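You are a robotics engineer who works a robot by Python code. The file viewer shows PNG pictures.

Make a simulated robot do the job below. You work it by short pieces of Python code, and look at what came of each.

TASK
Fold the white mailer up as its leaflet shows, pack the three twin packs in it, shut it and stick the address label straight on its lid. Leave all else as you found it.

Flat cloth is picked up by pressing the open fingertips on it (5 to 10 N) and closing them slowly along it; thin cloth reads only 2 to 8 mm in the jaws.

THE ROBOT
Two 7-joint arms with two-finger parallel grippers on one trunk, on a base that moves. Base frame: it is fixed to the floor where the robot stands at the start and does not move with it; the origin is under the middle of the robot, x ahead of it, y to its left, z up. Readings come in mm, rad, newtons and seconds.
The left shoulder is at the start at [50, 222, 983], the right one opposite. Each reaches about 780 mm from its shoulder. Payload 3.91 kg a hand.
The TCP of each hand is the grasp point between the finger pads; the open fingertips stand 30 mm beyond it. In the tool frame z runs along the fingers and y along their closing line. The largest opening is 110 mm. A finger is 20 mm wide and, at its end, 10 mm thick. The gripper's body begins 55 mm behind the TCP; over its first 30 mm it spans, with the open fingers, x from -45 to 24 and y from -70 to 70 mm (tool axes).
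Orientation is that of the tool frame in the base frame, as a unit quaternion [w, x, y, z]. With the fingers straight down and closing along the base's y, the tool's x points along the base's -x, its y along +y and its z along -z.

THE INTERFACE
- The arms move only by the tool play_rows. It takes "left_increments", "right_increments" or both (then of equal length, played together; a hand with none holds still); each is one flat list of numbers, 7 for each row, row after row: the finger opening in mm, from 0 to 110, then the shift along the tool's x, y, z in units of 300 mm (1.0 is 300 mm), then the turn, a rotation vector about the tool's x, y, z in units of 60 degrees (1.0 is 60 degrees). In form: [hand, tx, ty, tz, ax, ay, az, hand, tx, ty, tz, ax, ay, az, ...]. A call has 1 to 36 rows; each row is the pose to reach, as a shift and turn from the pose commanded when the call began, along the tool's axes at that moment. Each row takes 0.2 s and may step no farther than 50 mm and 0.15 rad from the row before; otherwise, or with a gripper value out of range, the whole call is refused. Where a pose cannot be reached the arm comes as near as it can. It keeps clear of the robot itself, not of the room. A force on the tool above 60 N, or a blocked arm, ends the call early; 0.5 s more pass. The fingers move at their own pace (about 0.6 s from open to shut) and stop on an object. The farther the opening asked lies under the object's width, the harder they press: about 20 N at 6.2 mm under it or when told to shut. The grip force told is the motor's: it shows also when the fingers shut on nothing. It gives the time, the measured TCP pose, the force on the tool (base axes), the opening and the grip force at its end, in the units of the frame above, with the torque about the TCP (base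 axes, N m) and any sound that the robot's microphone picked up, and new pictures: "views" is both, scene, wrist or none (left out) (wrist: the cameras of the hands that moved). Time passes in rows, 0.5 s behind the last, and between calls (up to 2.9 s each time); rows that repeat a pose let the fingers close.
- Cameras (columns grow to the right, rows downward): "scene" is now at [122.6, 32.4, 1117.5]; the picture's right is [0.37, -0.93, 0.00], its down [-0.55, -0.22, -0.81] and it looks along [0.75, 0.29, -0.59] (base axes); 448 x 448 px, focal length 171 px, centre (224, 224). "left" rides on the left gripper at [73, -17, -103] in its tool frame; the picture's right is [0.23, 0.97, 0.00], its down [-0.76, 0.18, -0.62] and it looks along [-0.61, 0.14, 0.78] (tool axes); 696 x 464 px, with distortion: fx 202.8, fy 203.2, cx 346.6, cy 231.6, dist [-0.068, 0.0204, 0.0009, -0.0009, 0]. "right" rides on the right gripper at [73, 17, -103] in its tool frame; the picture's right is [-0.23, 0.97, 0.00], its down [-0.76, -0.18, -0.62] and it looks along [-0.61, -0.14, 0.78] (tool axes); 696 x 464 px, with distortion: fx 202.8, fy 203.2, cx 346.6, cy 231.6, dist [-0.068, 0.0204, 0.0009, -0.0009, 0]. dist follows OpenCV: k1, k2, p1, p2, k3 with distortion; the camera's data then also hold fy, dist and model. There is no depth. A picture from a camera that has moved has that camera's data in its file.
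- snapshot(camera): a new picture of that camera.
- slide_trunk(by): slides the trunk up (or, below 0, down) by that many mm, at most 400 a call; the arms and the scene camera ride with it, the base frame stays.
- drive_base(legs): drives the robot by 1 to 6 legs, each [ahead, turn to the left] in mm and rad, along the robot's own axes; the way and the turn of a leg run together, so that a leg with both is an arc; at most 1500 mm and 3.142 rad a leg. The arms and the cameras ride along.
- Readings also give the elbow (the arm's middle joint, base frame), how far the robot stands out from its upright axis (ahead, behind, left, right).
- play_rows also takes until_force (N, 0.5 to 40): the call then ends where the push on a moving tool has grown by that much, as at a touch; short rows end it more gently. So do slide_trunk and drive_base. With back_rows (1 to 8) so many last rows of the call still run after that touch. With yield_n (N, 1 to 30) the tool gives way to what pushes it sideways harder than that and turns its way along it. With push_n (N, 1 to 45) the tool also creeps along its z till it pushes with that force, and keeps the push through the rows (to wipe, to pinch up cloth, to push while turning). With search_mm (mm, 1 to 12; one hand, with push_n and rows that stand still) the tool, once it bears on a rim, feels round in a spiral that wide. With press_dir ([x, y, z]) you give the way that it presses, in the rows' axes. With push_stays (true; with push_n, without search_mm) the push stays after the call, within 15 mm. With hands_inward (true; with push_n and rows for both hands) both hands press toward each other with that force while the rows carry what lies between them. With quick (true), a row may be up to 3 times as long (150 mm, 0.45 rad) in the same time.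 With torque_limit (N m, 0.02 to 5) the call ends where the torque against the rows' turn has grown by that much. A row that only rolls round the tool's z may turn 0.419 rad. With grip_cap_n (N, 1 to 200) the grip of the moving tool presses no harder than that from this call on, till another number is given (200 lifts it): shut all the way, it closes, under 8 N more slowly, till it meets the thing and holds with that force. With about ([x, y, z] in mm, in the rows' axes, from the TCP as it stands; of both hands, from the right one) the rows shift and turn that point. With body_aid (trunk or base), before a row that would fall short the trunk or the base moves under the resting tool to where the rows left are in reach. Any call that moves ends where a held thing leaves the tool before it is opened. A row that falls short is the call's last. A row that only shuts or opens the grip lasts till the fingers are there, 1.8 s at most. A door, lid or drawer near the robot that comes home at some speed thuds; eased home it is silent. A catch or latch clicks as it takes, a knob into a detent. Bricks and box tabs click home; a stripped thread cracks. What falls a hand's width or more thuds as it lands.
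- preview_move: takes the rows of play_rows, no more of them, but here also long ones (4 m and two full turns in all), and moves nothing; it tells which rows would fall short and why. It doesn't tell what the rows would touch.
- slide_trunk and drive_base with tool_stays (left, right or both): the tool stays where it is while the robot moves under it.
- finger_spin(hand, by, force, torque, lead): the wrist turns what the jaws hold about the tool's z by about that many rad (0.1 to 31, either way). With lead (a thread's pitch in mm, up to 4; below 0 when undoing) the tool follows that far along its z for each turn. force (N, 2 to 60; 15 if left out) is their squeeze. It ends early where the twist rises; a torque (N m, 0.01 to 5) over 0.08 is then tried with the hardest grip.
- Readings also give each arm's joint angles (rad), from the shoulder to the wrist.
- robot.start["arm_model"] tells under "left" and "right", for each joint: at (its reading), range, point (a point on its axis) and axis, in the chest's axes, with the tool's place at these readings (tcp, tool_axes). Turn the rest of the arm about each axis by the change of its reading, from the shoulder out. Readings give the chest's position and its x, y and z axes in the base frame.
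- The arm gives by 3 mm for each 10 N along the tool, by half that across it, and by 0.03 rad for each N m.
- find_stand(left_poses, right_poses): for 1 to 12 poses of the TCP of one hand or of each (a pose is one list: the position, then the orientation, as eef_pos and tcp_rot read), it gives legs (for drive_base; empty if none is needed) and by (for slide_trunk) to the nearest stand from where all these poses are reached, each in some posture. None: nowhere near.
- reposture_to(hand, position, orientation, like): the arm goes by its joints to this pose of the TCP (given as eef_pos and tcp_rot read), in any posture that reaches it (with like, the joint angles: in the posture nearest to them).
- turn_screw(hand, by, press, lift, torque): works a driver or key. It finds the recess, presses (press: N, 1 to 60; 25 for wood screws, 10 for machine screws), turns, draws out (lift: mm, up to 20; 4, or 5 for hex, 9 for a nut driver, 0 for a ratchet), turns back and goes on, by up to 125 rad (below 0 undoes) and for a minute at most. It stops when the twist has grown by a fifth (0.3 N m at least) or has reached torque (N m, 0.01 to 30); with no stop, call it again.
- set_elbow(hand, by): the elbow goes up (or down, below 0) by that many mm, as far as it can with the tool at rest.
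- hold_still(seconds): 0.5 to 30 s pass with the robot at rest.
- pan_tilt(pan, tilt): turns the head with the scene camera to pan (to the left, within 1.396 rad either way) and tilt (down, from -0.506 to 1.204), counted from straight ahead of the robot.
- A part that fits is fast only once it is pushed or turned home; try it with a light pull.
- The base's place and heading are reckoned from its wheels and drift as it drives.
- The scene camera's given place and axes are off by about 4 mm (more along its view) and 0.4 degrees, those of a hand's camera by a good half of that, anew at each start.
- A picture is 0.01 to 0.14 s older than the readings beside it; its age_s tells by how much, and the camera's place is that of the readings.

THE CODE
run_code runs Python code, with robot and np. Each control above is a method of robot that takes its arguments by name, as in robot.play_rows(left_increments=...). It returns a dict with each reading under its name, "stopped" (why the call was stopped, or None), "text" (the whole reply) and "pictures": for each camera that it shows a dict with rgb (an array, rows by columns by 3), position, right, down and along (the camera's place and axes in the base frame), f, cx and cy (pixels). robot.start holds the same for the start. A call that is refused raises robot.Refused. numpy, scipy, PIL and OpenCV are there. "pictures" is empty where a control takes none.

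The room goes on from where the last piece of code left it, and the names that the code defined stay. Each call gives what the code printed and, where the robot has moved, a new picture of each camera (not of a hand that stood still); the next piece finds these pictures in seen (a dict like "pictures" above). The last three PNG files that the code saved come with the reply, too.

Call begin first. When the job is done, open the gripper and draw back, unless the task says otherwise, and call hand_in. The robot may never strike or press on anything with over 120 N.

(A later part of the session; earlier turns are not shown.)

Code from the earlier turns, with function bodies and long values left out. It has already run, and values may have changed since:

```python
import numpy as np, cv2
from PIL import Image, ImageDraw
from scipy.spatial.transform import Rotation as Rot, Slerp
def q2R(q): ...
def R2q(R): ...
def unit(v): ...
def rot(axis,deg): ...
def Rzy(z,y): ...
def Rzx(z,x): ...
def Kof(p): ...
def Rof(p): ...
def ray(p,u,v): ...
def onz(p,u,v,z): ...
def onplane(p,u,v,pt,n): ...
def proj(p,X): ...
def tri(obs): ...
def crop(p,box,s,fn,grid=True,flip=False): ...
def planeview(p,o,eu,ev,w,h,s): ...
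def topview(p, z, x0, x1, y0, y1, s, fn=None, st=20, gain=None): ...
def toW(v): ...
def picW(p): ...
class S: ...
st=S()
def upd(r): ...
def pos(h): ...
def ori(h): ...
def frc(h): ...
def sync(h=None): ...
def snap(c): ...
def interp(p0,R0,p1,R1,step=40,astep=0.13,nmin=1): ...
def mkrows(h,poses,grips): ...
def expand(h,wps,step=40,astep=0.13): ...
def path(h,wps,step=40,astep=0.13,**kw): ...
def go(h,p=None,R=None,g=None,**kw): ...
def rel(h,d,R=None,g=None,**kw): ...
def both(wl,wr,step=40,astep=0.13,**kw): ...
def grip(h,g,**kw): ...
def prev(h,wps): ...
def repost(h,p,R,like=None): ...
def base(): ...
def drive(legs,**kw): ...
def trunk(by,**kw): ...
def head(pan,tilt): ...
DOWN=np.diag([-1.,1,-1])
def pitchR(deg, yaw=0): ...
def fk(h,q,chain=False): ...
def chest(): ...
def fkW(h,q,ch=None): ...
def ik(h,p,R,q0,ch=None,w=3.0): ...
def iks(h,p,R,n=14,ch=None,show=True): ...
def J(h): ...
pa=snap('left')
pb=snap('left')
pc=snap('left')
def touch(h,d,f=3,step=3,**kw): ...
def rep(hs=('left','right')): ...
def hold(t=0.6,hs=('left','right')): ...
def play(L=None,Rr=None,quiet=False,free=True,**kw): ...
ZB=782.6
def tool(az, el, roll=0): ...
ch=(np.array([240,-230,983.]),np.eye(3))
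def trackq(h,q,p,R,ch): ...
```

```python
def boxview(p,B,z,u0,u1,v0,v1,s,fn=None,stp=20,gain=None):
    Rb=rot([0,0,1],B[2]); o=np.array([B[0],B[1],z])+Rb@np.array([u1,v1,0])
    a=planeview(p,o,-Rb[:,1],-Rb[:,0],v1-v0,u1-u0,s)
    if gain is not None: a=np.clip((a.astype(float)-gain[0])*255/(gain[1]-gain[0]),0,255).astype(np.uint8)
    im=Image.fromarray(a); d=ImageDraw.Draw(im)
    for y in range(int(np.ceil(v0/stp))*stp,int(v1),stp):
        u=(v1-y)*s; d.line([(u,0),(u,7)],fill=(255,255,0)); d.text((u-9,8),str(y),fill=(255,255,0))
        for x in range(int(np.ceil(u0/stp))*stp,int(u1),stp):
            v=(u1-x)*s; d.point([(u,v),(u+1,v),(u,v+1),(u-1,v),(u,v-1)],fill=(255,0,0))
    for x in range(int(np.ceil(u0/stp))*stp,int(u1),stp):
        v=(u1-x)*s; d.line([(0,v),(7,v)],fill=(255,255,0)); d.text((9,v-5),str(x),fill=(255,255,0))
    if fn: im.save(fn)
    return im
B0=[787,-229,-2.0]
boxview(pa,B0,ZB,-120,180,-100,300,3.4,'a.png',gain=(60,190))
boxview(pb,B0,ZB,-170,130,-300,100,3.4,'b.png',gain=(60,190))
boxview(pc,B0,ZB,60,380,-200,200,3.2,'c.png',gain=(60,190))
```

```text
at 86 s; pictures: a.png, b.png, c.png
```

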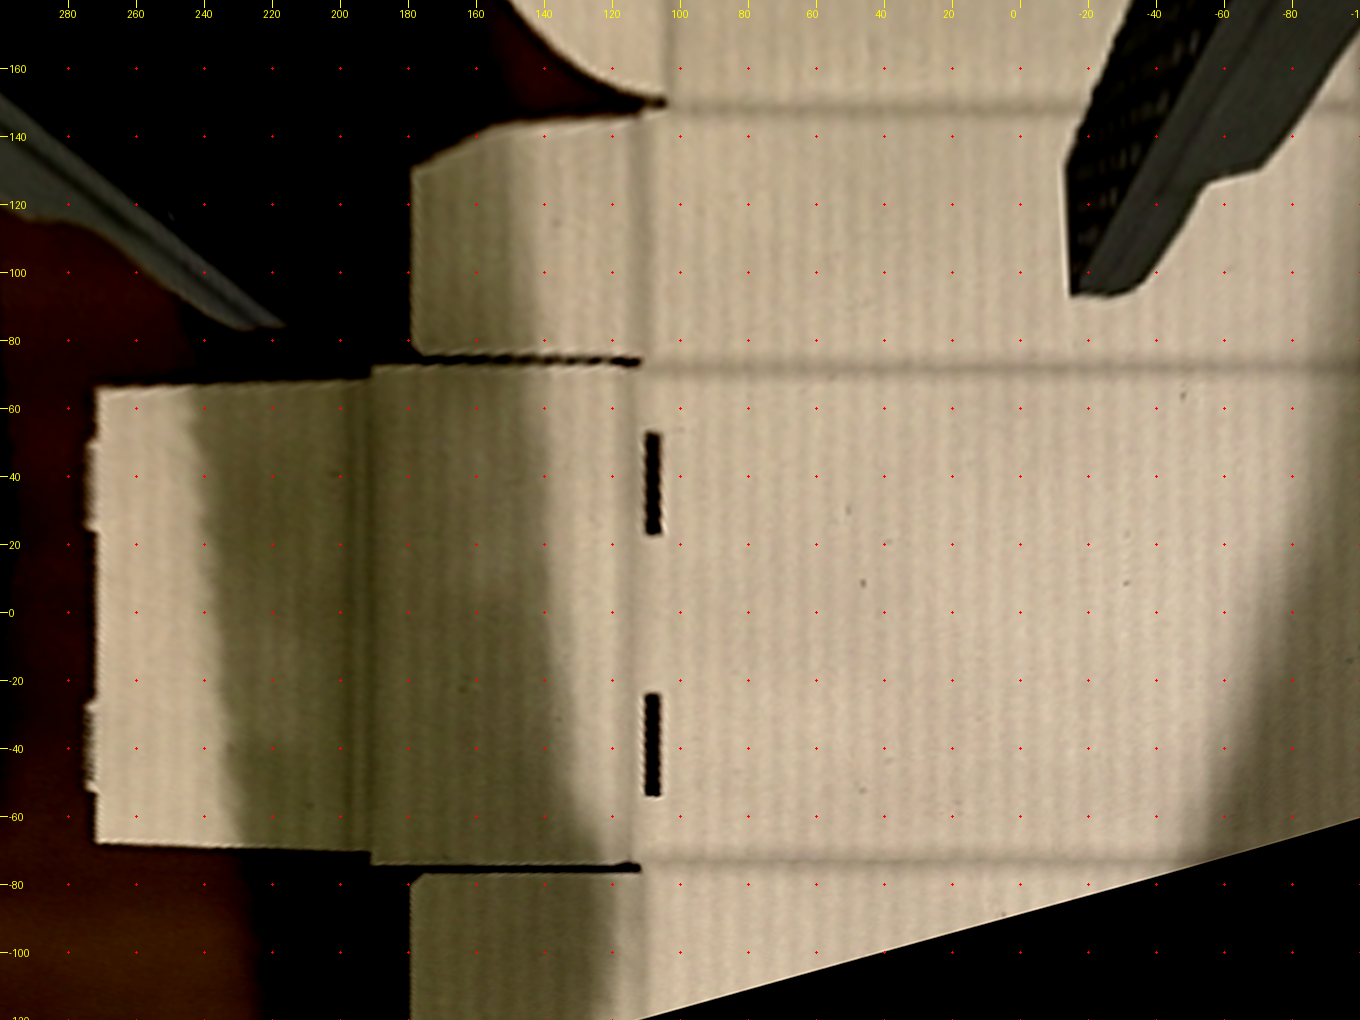

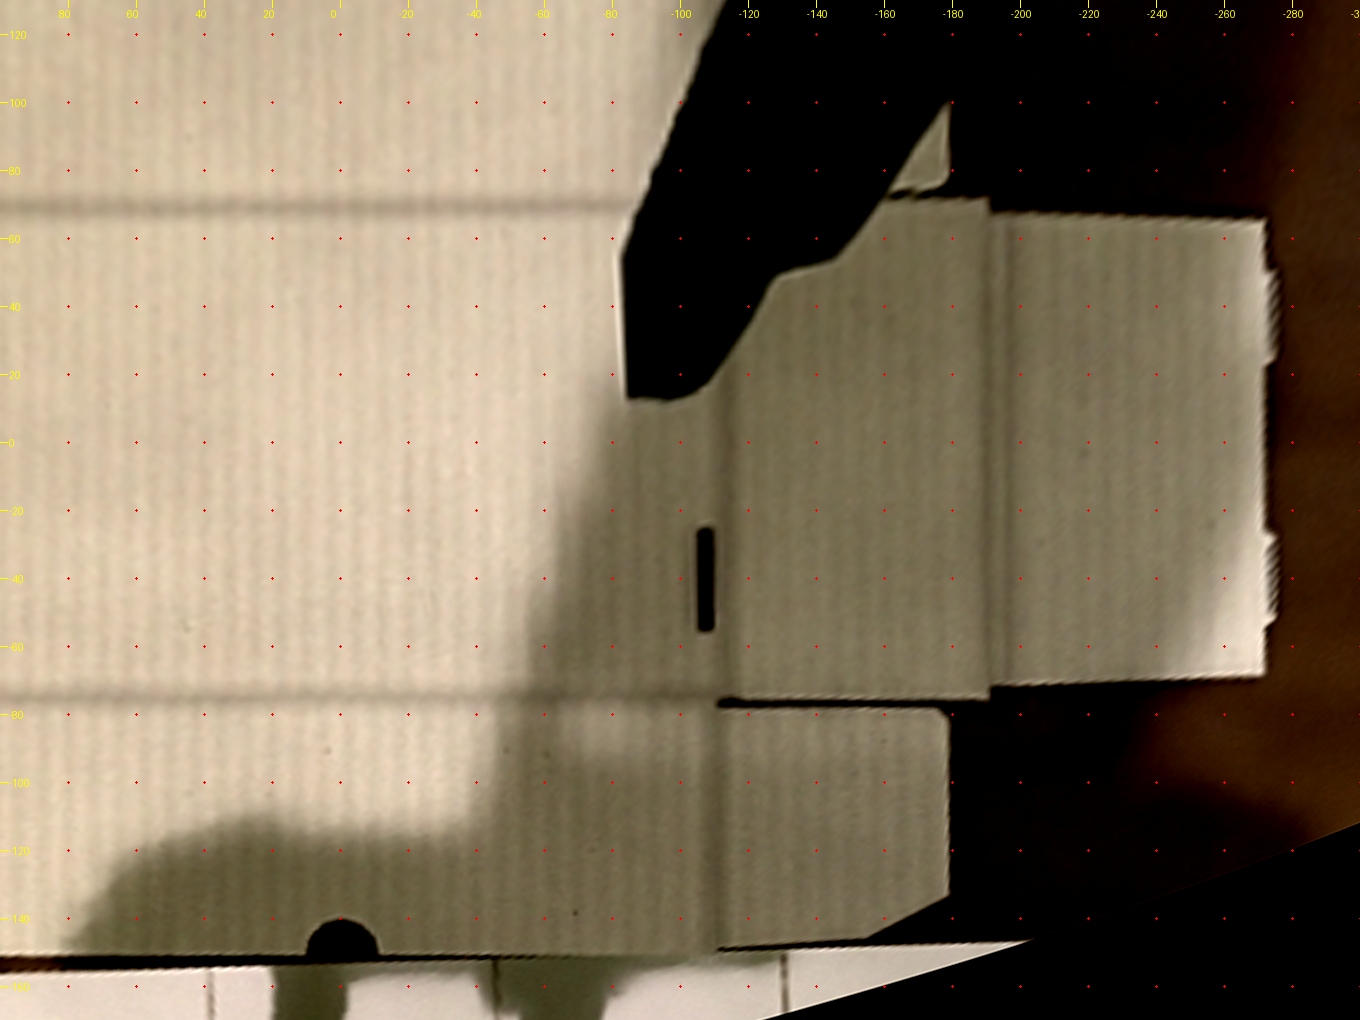

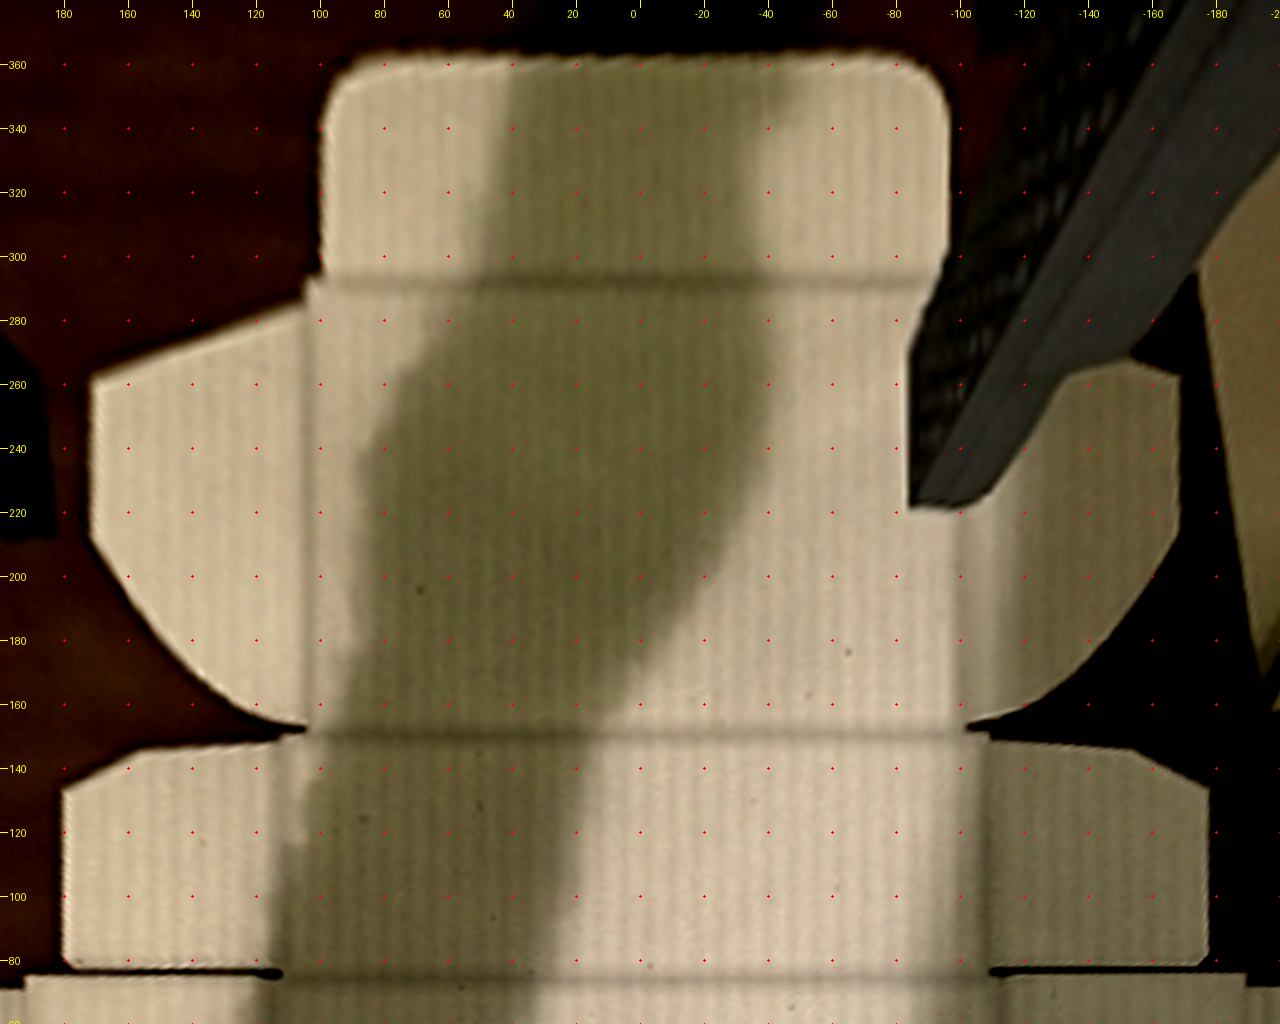

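```python
lib4=r'''
HU=72.3; HV=114.; WH=76.5
def boxmodel(B,A,z0=None):
    # A: angles in deg: f,b,efl,efr,ebl,ebr,sl,sr,rl,rr,il,ir,lid,wl,wr,t
    g=lambda k:A.get(k,0.)
    Rb=rot([0,0,1],B[2])@rot([0,1,0],-g('pitch')); o=np.array([B[0],B[1],ZB-1.6 if z0 is None else z0])
    X,Y,Z=Rb.T; P={}
    def poly(o,a,b,pts): return np.array([o+a*s+b*t for s,t in pts])
    def fold(d,n,deg):
        a=np.radians(deg); return d*np.cos(a)+n*np.sin(a), n*np.cos(a)-d*np.sin(a)
    P['base']=poly(o,X,Y,[(-HU,-HV),(HU,-HV),(HU,HV),(-HU,HV)])
    for su in(1,-1):
        for sv in(1,-1): P['slot%d%d'%(su,sv)]=poly(o,X*su,Y*sv,[(24,106),(54,106),(54,110),(24,110)])
    for k,su in(('f',-1),('b',1)):
        d,n=fold(X*su,Z,g(k)); c=o+X*su*HU
        P[k]=poly(c,d,Y,[(0,-111),(WH,-111),(WH,111),(0,111)])
        for s,sv in(('l',1),('r',-1)):
            e,_=fold(Y*sv,n,g('e'+k+s))
            P['e'+k+s]=poly(c+Y*sv*111,d,e,[(3.5,0),(3.5,68),(59,68),(71.5,44),(74.5,0)])
        if k=='b':
            c2=c+d*WH; d2,n2=fold(d,n,g('lid'))
            P['lid']=poly(c2,d2,Y,[(0,-102),(142,-102),(142,102),(0,102)])
            for s,sv in(('l',1),('r',-1)):
                e,_=fold(Y*sv,n2,g('w'+s))
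                P['w'+s]=poly(c2+Y*sv*102,d2,e,[(3,0),(6,16),(17,33),(35,51),(62,68.5),(112,68.5),(136,0)])
            d3,_=fold(d2,n2,g('t'))
            P['t']=poly(c2+d2*142,d3,Y,[(0,-98),(55,-98),(67,-92),(71,-80),(71,80),(67,92),(55,98),(0,98)])
    for s,sv in(('l',1),('r',-1)):
        c=o+Y*sv*HV; d,n=fold(Y*sv,Z,g('s'+s))
        P['s'+s]=poly(c,d,X,[(0,-73.5),(77,-73.5),(77,73.5),(0,73.5)])
        c=c+d*77; d,n=fold(d,n,g('r'+s)); c=c+d*6; d,n=fold(d,n,g('i'+s))
        P['i'+s]=poly(c,d,X,[(0,-69.5),(75,-67),(75,67),(0,69.5)])
    return P
def overlay(p,B,A,fn,s=3,box=None,flip=None,z0=None,keys=None,draw=True,pad=25):
    M=boxmodel(B,A,z0); H,Wd=p['rgb'].shape[:2]
    if box is None:
        uv=proj(p,np.vstack([v for k,v in M.items() if keys is None or k in keys]))
        box=(int(max(0,uv[:,0].min()-pad)),int(max(0,uv[:,1].min()-pad)),int(min(Wd,uv[:,0].max()+pad)),int(min(H,uv[:,1].max()+pad)))
    s=min(s,1400/(box[2]-box[0]),1100/(box[3]-box[1]))
    im=Image.fromarray(p['rgb']).crop(box); im=im.resize((int(im.size[0]*s),int(im.size[1]*s)),Image.BICUBIC); d=ImageDraw.Draw(im)
    if draw:
      for k,v in M.items():
        if keys is not None and k not in keys: continue
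        v=np.vstack([v,v[:1]]); pts=np.vstack([np.linspace(v[i],v[i+1],8) for i in range(len(v)-1)])
        ok=((pts-p['position'])@p['along'])>15
        uv=(proj(p,pts)-box[:2]+.5)*s
        for i in range(len(uv)-1):
            if ok[i] and ok[i+1]: d.line([tuple(uv[i]),tuple(uv[i+1])],fill=(255,0,0) if k[0] in 'bflt' else (0,90,255),width=1)
    if flip is None: flip=p['down'][2]>0
    if flip: im=im.rotate(180)
    im.save(fn); return box,s
def bw(u,v,h=0): return np.array([B[0],B[1],ZB+h])+rot([0,0,1],B[2])@np.array([u,v,0.])
def bR(R): return rot([0,0,1],B[2])@R
def tcp(pt,R,loc=(0,0,30)): return np.array(pt,float)-R@np.array(loc,float)
'''
open('lib4.py','w').write(lib4); exec(lib4)
B=list(B0); A={}
boxview(snap('scene'),B,ZB,-170,200,-300,300,2,'a.png')
go('right',[790,-229,900],DOWN,g=110)
boxview(snap('right'),B,ZB,-170,200,-300,300,2,'b.png')
```

```text
R p [ 788.8 -225.5  898.9] z [-0. -0. -1.] y [ 0.  1. -0.] F [ 0.2  0.2 -0.5] w 110.0 g 0.0 q [ 1.9 -0.1 -1.8  0.8  1.9 -1.6  0.8]
at 88 s; pictures: scene, right, a.png, b.png
```

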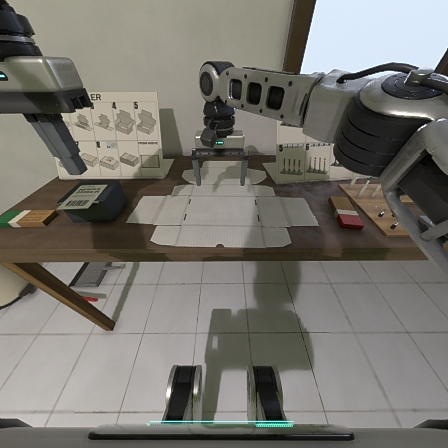

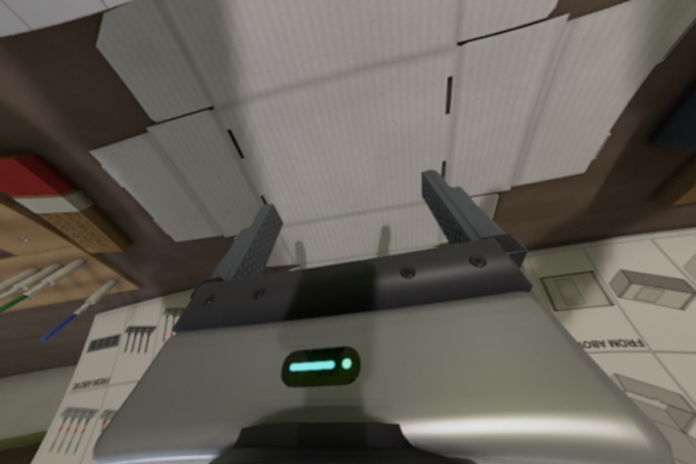

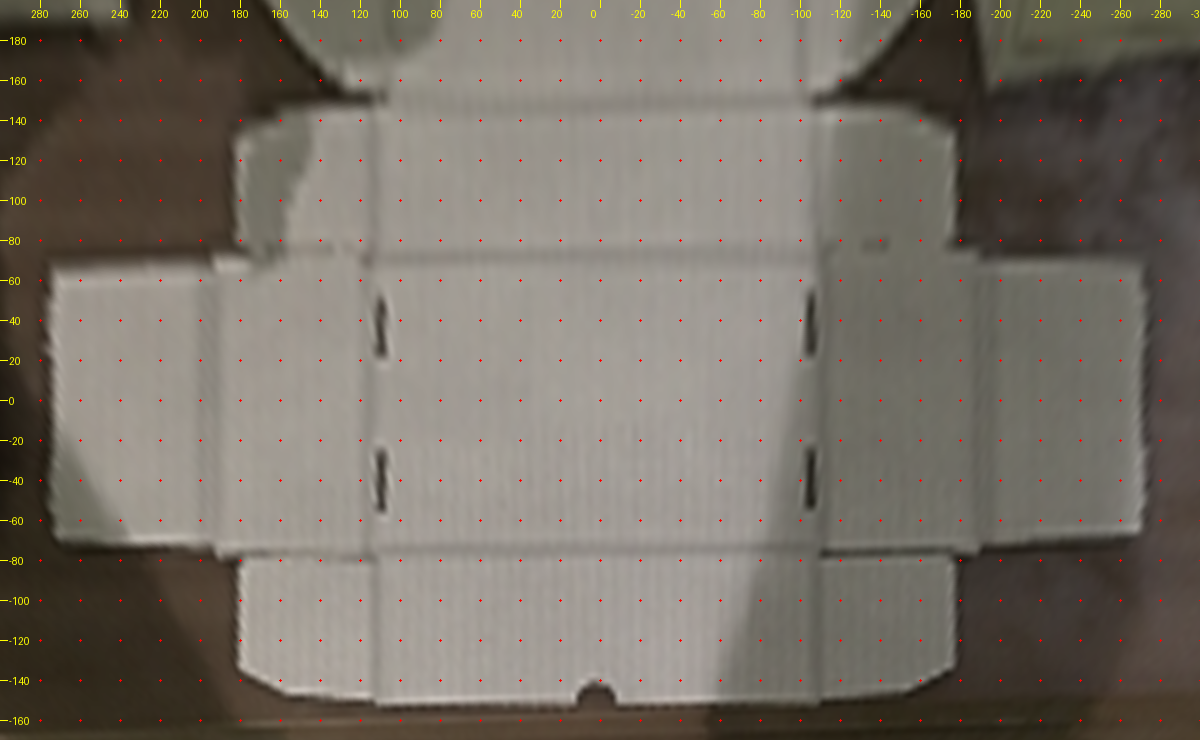

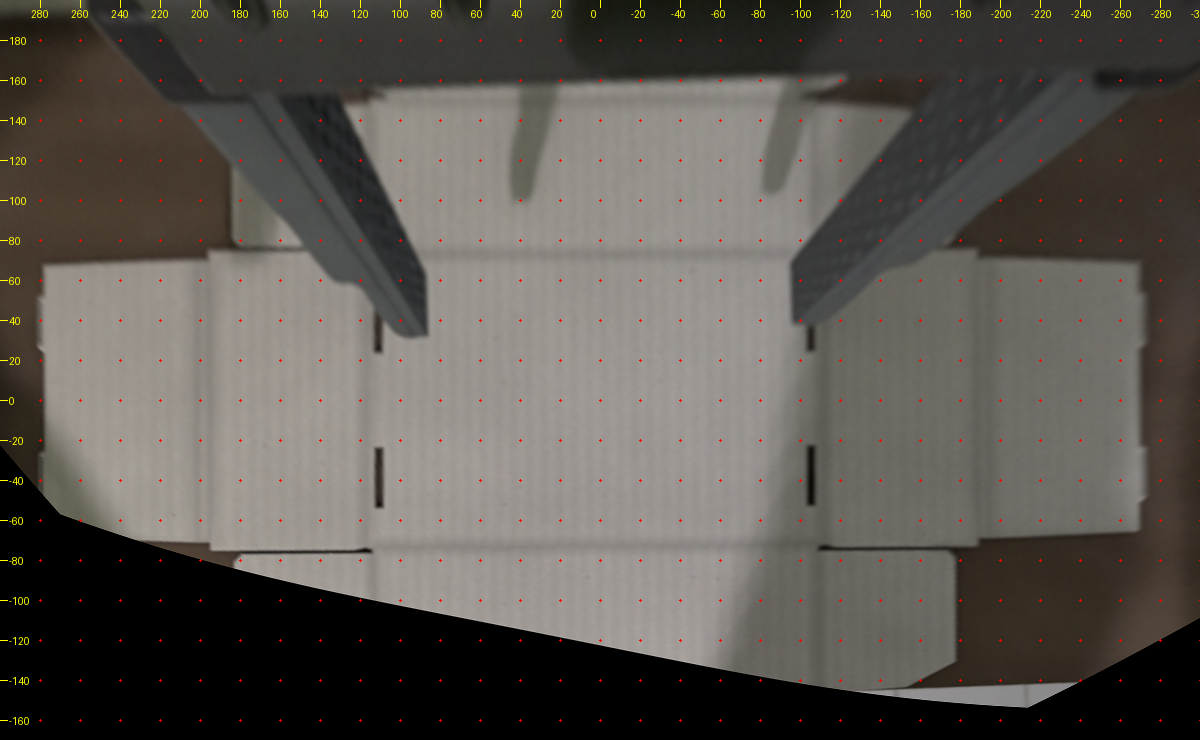

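```python
B=[787,-227.5,-1.8]
go('right',[780,-227.5,822],bR(DOWN))
path('right',[([780,-227.5,810],),(None,),(None,)],step=4)
path('right',[([740,-227.5,810],DOWN),(None,),(None,)],step=6)
rel('right',[0,0,80])
B=[747,-227.5,0]
boxview(snap('right'),B,ZB,-170,200,-300,300,2,'b.png')
```

```text
R p [ 781.2 -225.6  822.3] z [-0.01 -0.   -1.  ] y [ 0.02  1.   -0.  ] F [-0.1  0.   0.2] w 110.0 g 0.1 q [ 1.8  0.  -1.8  0.9  1.9 -1.5  0.9]
R p [ 779.4 -227.1  812.3] z [ 0.  0. -1.] y [0.03 1.   0.  ] F [ 0.9 -0.1  4. ] w 109.9 g 0.0 q [ 1.7  0.  -1.8  1.   1.9 -1.5  0.9]
R p [ 739.9 -227.4  813.2] z [ 0. -0. -1.] y [ 0.  1. -0.] F [ 2.9 -0.4  5.5] w 109.9 g 0.0 q [ 1.8  0.1 -1.8  1.2  1.8 -1.4  1.1]
R p [ 739.  -230.9  891.1] z [ 0.  0. -1.] y [0. 1. 0.] F [ 0.5 -0.1  0.3] w 110.0 g 0.1 q [ 1.9  0.1 -1.7  1.2  1.9 -1.6  1. ]
at 93 s; pictures: scene, right, b.png
```

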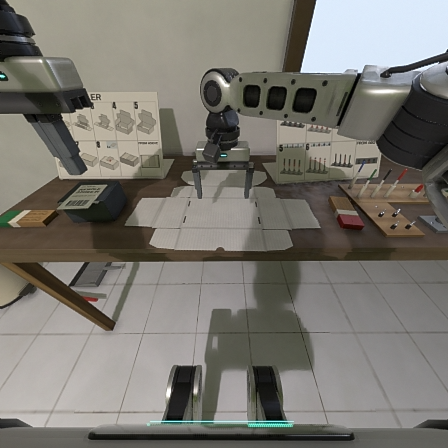

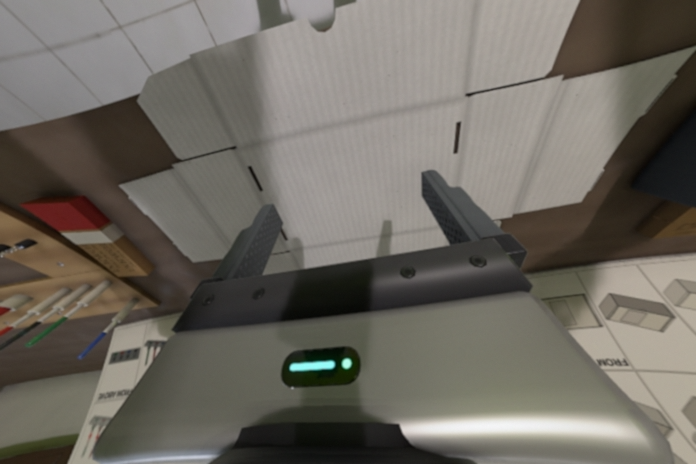

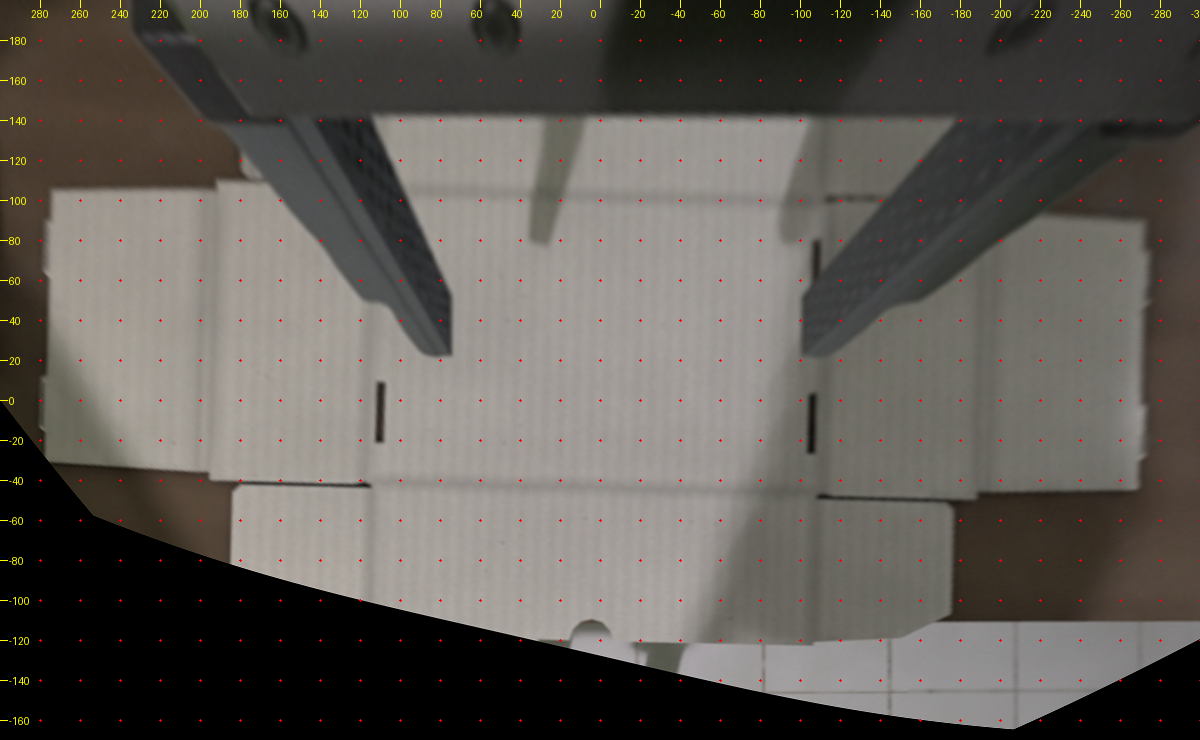

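```python
B=[777,-226,-1.4]
go('right',[770,-226,822],bR(DOWN))
path('right',[([770,-226,806.5],),(None,),(None,)],step=4,free=False)
path('right',[([755,-226,806.5],rot([0,0,1],-.7)@DOWN)],step=4,free=False)
path('right',[([740,-226,806.5],DOWN)],step=4,free=False)
rel('right',[0,0,80])
B=[747,-226,0]
boxview(snap('right'),B,ZB,-170,200,-300,300,2,'b.png')
```

```text
R p [ 767.7 -225.3  820.1] z [ 0. -0. -1.] y [ 0.02  1.   -0.  ] F [ 0.1 -0.7  0.3] w 110.0 g 0.1 q [ 1.8  0.  -1.8  1.   1.8 -1.5  1. ]
R p [ 770.  -225.2  813.9] z [ 0. -0. -1.] y [ 0.02  1.   -0.  ] F [-4.1 -1.  10.5] w 109.9 g 0.1 q [ 1.7  0.  -1.8  1.   1.8 -1.5  1. ]
R p [ 757.2 -224.9  812.8] z [ 0.01 -0.   -1.  ] y [ 0.02  1.   -0.  ] F [ 2.2 -1.5 11. ] w 109.7 g 0.1 q [ 1.8  0.1 -1.8  1.1  1.8 -1.4  1. ]
R p [ 741.5 -225.9  812.5] z [ 0.01  0.   -1.  ] y [0.01 1.   0.  ] F [ 5.3  0.3 12.5] w 110.1 g 0.0 q [ 1.8  0.1 -1.8  1.2  1.8 -1.4  1.1]
R p [ 739.4 -227.4  886.9] z [ 0. -0. -1.] y [ 0.01  1.   -0.  ] F [-0.2  0.5 -0.2] w 110.2 g 0.0 q [ 1.9  0.1 -1.8  1.2  1.9 -1.6  1. ]
at 99 s; pictures: scene, right, b.png
```

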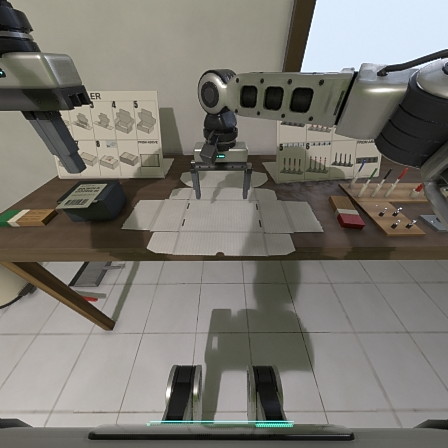

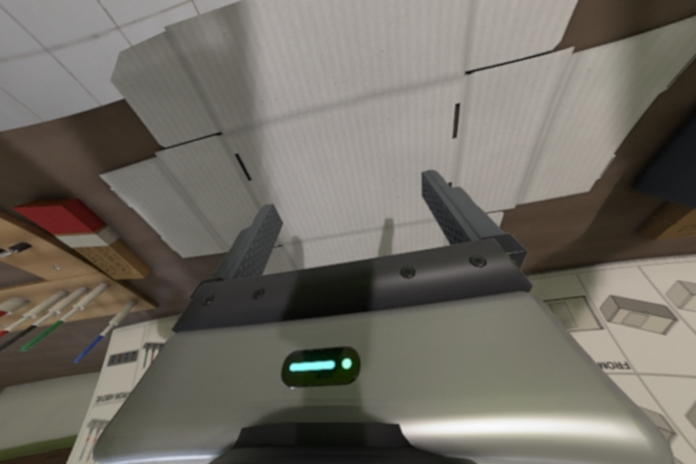

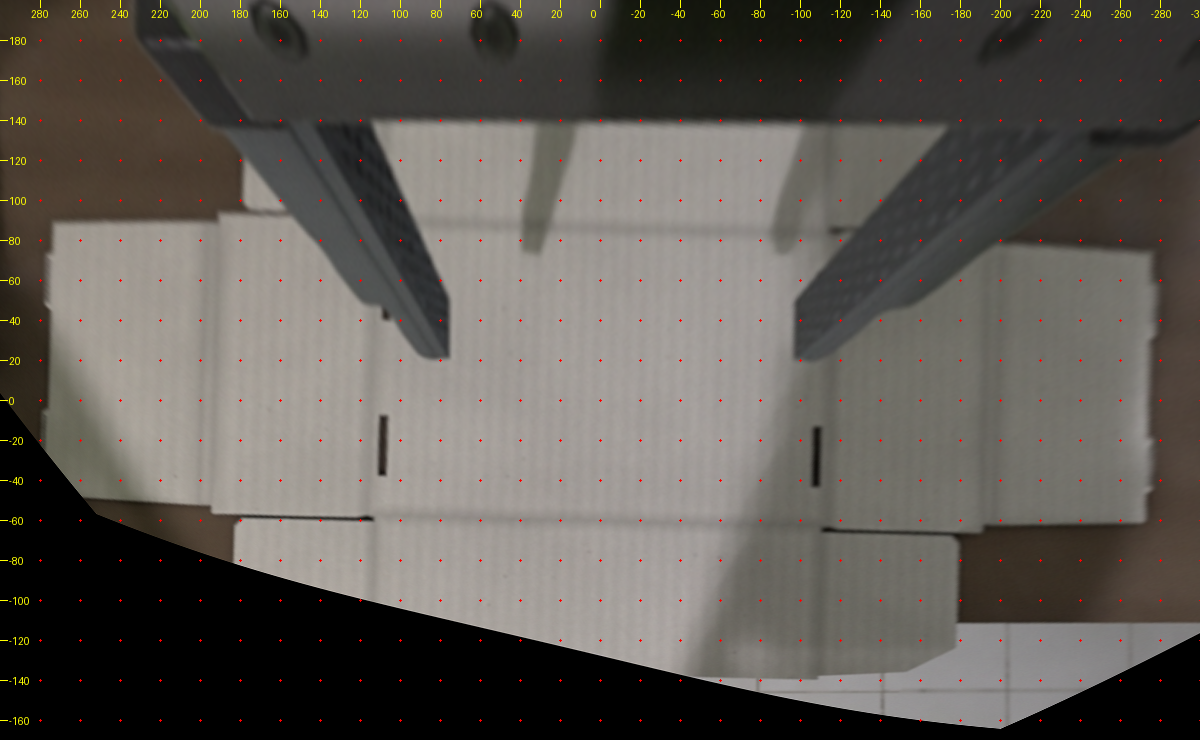

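```python
B=[760.5,-225,-1.5]
Rh=bR(tool(90,65))
path('right',[([760,-280,900],bR(tool(45,80)),80),(tcp(bw(62,-60,25),Rh),Rh)])
ph=tcp(bw(62,-60,0),Rh,(10,0,30))
touch('right',ph-st.cmd['right'][0]+[0,0,-8],f=4)
rel('right',[0,0,-3],free=False)
Rf=bR(tool(0,45))
def frontE(th,r=60,v=45,R=None):
    R=Rf if R is None else R
    a=np.radians(th); # outer face is 1.7 off the hinge plane
    return tcp(bw(-HU-r*np.cos(a)-1.7*np.sin(a),v,-1.7+r*np.sin(a)-1.7*np.cos(a)),R,(-10,0,30))
print(frontE(-25))
prev('left',[([580,-150,900],Rf),(frontE(-25)+[-35,0,0],Rf),(frontE(-25),),(frontE(90),),(frontE(125),)])
```

```text
R p [ 821.5 -295.9  834.8] z [ 0.01  0.43 -0.9 ] y [-1.    0.02 -0.  ] F [ 0.5 -0.1  0.1] w 80.0 g 0.0 q [ 1.6  0.3 -1.5  1.   1.9 -1.4 -0.9]
R p [ 818.8 -291.2  814.9] z [ 0.01  0.43 -0.9 ] y [-1.    0.02 -0.  ] F [0.8 0.3 0.4] w 80.1 g 0.3 q [ 1.6  0.3 -1.5  1.   1.9 -1.3 -0.9]
   >> stopped in row 10 (right hand): the force on the tool changed by as much as was asked; the commanded pose now lies on the row's line, as far along as the tool got
R p [ 819.  -291.2  814.7] z [ 0.01  0.43 -0.9 ] y [-1.    0.02 -0.  ] F [-1.9 -0.8  6.6] w 80.4 g 1.3 q [ 1.6  0.3 -1.5  1.   1.9 -1.3 -0.9]
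[ 607.487 -175.978  768.144]
left hand would fall short: row 1, 2 (row 1: joint 4 at its end (1 is at the shoulder); short by 22.0 mm and 0.087 rad; another posture of the arm reaches the last pose; with body_aid the robot looks for a place from which the rows are in reach)
at 106 s; pictures: scene, right
```

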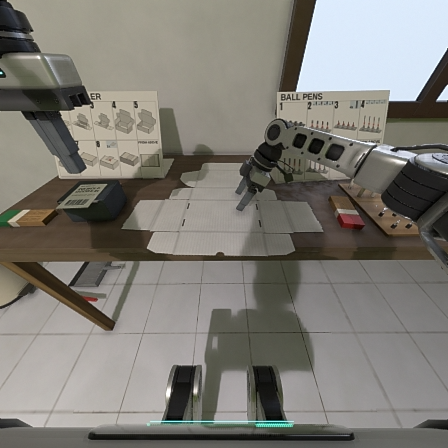

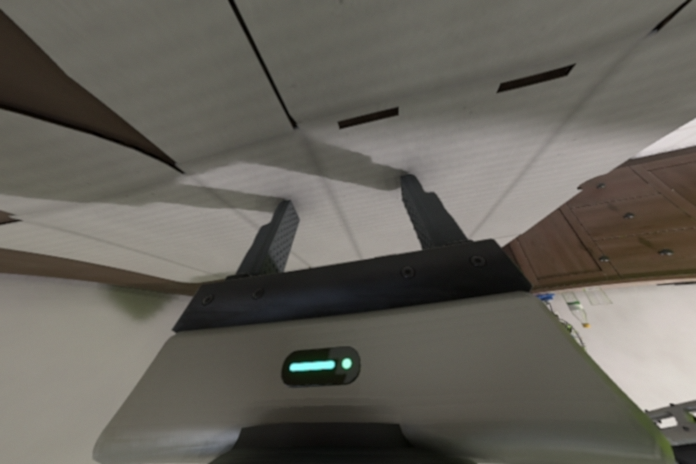

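```python
Rf=bR(tool(0,52))
E=lambda u,h,v=45: tcp(bw(u,v,h),Rf,(-10,0,30))
prev('left',[([610,-130,880],Rf),(E(-160,10),),(E(-160,-30),),(E(-132,-30),),(frontE(30),),(frontE(125),)])
path('left',[([610,-130,880],Rf,50),(E(-160,10),),(E(-160,-30),)])
go('left',E(-132,-30),step=8,until_force=4)
```

```text
every row is in reach
L p [ 574.1 -175.1  767.7] z [ 0.62 -0.02 -0.79] y [ 0.02  1.   -0.  ] F [ 0.8  0.4 -0.1] w 50.4 g 0.0 q [ 2.   0.2 -2.2  2.4  0.9 -1.4  2.4]
L p [ 602.9 -175.1  770.8] z [ 0.62 -0.01 -0.79] y [0.02 1.   0.  ] F [-1.4  1.  -0.4] w 50.4 g 0.1 q [ 2.   0.2 -2.2  2.4  0.9 -1.3  2.3]
at 110 s; pictures: scene, left
```

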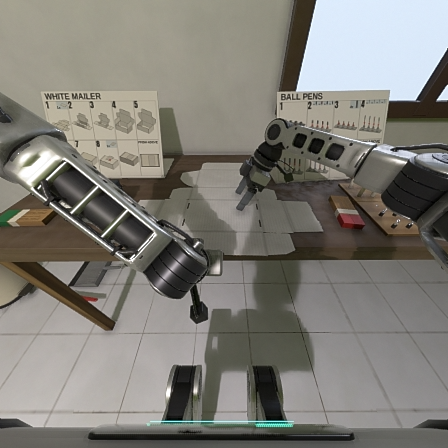

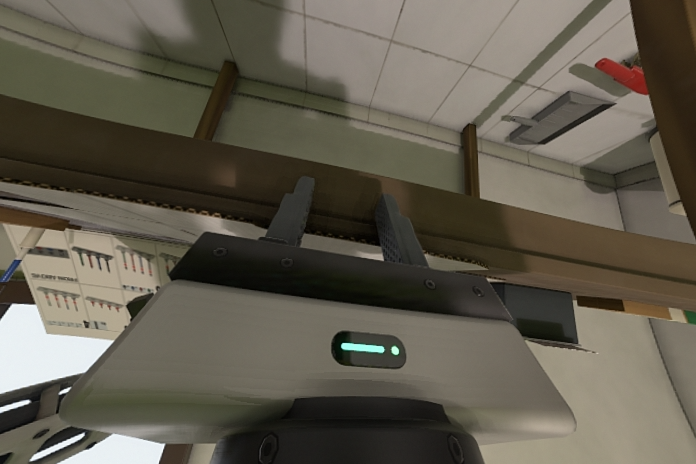

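```python
def meanF(h,n=5):
    path(h,[(None,)]*n,quiet=True,free=False); return frc(h), toW(st.r[h+'_ft_torque'])
path('left',[(E(-132,5),)]+[(frontE(t),) for t in (20,30,40,50)],step=6,until_force=8,free=False)
print(meanF('left'))
path('left',[(frontE(t),) for t in (60,70)],step=6,until_force=8,free=False)
print(meanF('left'))
path('left',[(frontE(t),) for t in (60,50,40,30,20)]+[(E(-175,30),)],step=10)
pl=snap('left'); overlay(pl,B,{'f':40},'a.png',keys=['f','efl','efr','base'])
```

```text
L p [ 622.2 -174.6  843.5] z [ 0.61 -0.02 -0.79] y [0.03 1.   0.  ] F [-3.6  0.8 -2.6] w 50.3 g 0.0 q [ 2.2  0.4 -2.   2.3  1.2 -1.3  2. ]
(array([-2.322,  0.614, -2.9  ]), array([ 0.082,  0.027, -0.07 ]))
L p [ 636.8 -174.7  852.7] z [ 0.61 -0.02 -0.79] y [0.03 1.   0.  ] F [-3.8  0.6 -2.2] w 50.4 g 0.1 q [ 2.2  0.4 -2.   2.3  1.2 -1.2  2. ]
(array([-4.337,  0.19 , -3.4  ]), array([ 0.08 ,  0.122, -0.09 ]))
L p [ 559.4 -174.5  830.1] z [ 0.62 -0.02 -0.79] y [ 0.02  1.   -0.  ] F [-0.9  0.2  0.1] w 50.6 g 0.0 q [ 2.2  0.3 -2.   2.5  1.2 -1.4  2.3]
at 120 s; pictures: scene, left, a.png
```

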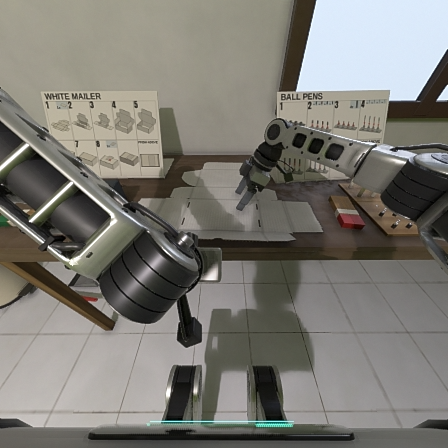

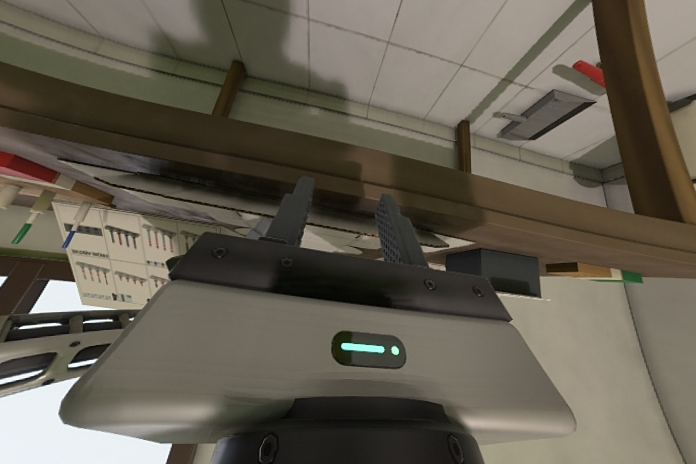

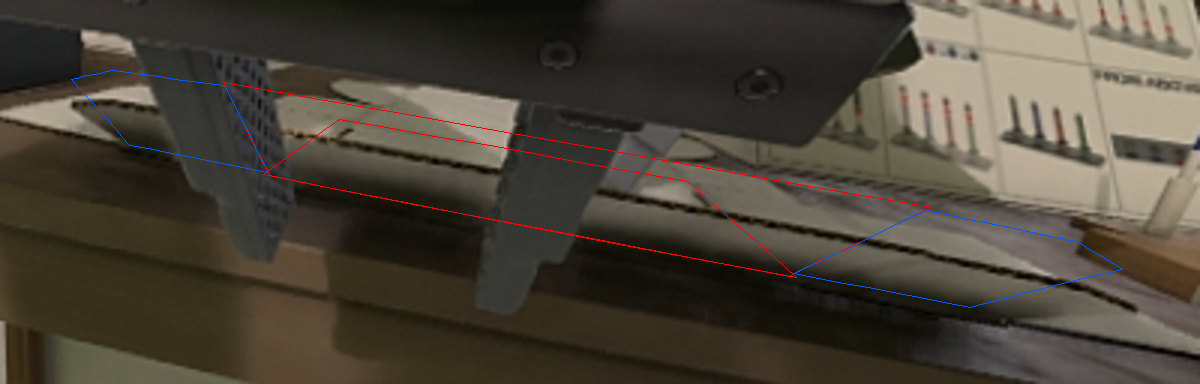

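```python
def multi(p,key,angs,polys,fn,s=4,base=None,box=None,pad=25):
    cols=[(255,0,0),(0,255,0),(0,120,255),(255,255,0),(255,0,255)]
    AA=dict(A if base is None else base); H,Wd=p['rgb'].shape[:2]
    Ms=[boxmodel(B,{**AA,key:a}) for a in angs]
    if box is None:
        uv=proj(p,np.vstack([M[k] for M in Ms for k in polys]))
        box=(int(max(0,uv[:,0].min()-pad)),int(max(0,uv[:,1].min()-pad)),int(min(Wd,uv[:,0].max()+pad)),int(min(H,uv[:,1].max()+pad)))
    s=min(s,1400/(box[2]-box[0]),1000/(box[3]-box[1]))
    im=Image.fromarray(p['rgb']).crop(box); im=im.resize((int(im.size[0]*s),int(im.size[1]*s)),Image.BICUBIC); d=ImageDraw.Draw(im)
    for M,c in zip(Ms,cols):
        for k in polys:
            v=M[k]; v=np.vstack([v,v[:1]]); pts=np.vstack([np.linspace(v[i],v[i+1],14) for i in range(len(v)-1)])
            for x,y in (proj(p,pts)-box[:2]+.5)*s: d.ellipse([x-1,y-1,x+1,y+1],fill=c)
    if p['down'][2]>0: im=im.rotate(180)
    im.save(fn)
multi(pl,'f',[22,28,34],['f','efr','efl'],'a.png')
path('left',[(frontE(15),)]+[(frontE(t),) for t in (30,50,70,80,90)],step=8,until_force=10,free=False)
print(meanF('left'))
path('left',[(frontE(t),) for t in (100,110)],step=8,until_force=8,free=False)
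print(meanF('left'))
path('left',[(frontE(t),) for t in (118,125)],step=8,until_force=8,free=False)
print(meanF('left')); rep('right')
multi(snap('right'),'f',[115,125,135],['f','efr','efl'],'b.png')
path('left',[(frontE(t),) for t in (110,95,80,65)]+[(E(-150,85),)],step=10)
pl=snap('left'); multi(pl,'f',[70,80,90],['f','efr','efl'],'c.png')
```

```text
L p [ 660.7 -176.7  859.4] z [ 0.61 -0.02 -0.79] y [0.03 1.   0.  ] F [-3.3  1.2 -0.4] w 50.3 g 0.1 q [ 2.2  0.4 -2.1  2.2  1.2 -1.2  1.9]
(array([-3.316, -0.23 , -1.3  ]), array([-0.008,  0.076, -0.06 ]))
L p [ 681.3 -178.6  857.4] z [ 0.62 -0.02 -0.79] y [ 0.03  1.   -0.  ] F [-3.1  0.6  2. ] w 50.3 g 0.8 q [ 2.2  0.4 -2.1  2.1  1.2 -1.2  1.8]
(array([-2.729, -1.04 ,  1.6  ]), array([-0.045,  0.024, -0.09 ]))
L p [ 694.5 -178.3  853.5] z [ 0.62 -0.02 -0.78] y [ 0.03  1.   -0.01] F [-2.9 -1.2  2.6] w 50.8 g 0.9 q [ 2.1  0.4 -2.1  2.1  1.2 -1.1  1.8]
(array([-2.318, -1.063,  2.8  ]), array([-0.101,  0.01 , -0.15 ]))
R p [ 821.8 -291.2  814.5] z [ 0.01  0.43 -0.9 ] y [-1.    0.03 -0.  ] F [2.2 0.9 4.4] w 79.7 g 0.1 q [ 1.6  0.3 -1.5  1.   1.9 -1.3 -0.9]
L p [ 585.8 -174.5  886.5] z [ 0.62 -0.02 -0.79] y [ 0.02  1.   -0.  ] F [ 0.2 -0.4 -0.2] w 50.5 g 0.1 q [ 2.3  0.4 -1.9  2.4  1.4 -1.3  2. ]
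at 135 s; pictures: scene, left, a.png, b.png, c.png
```

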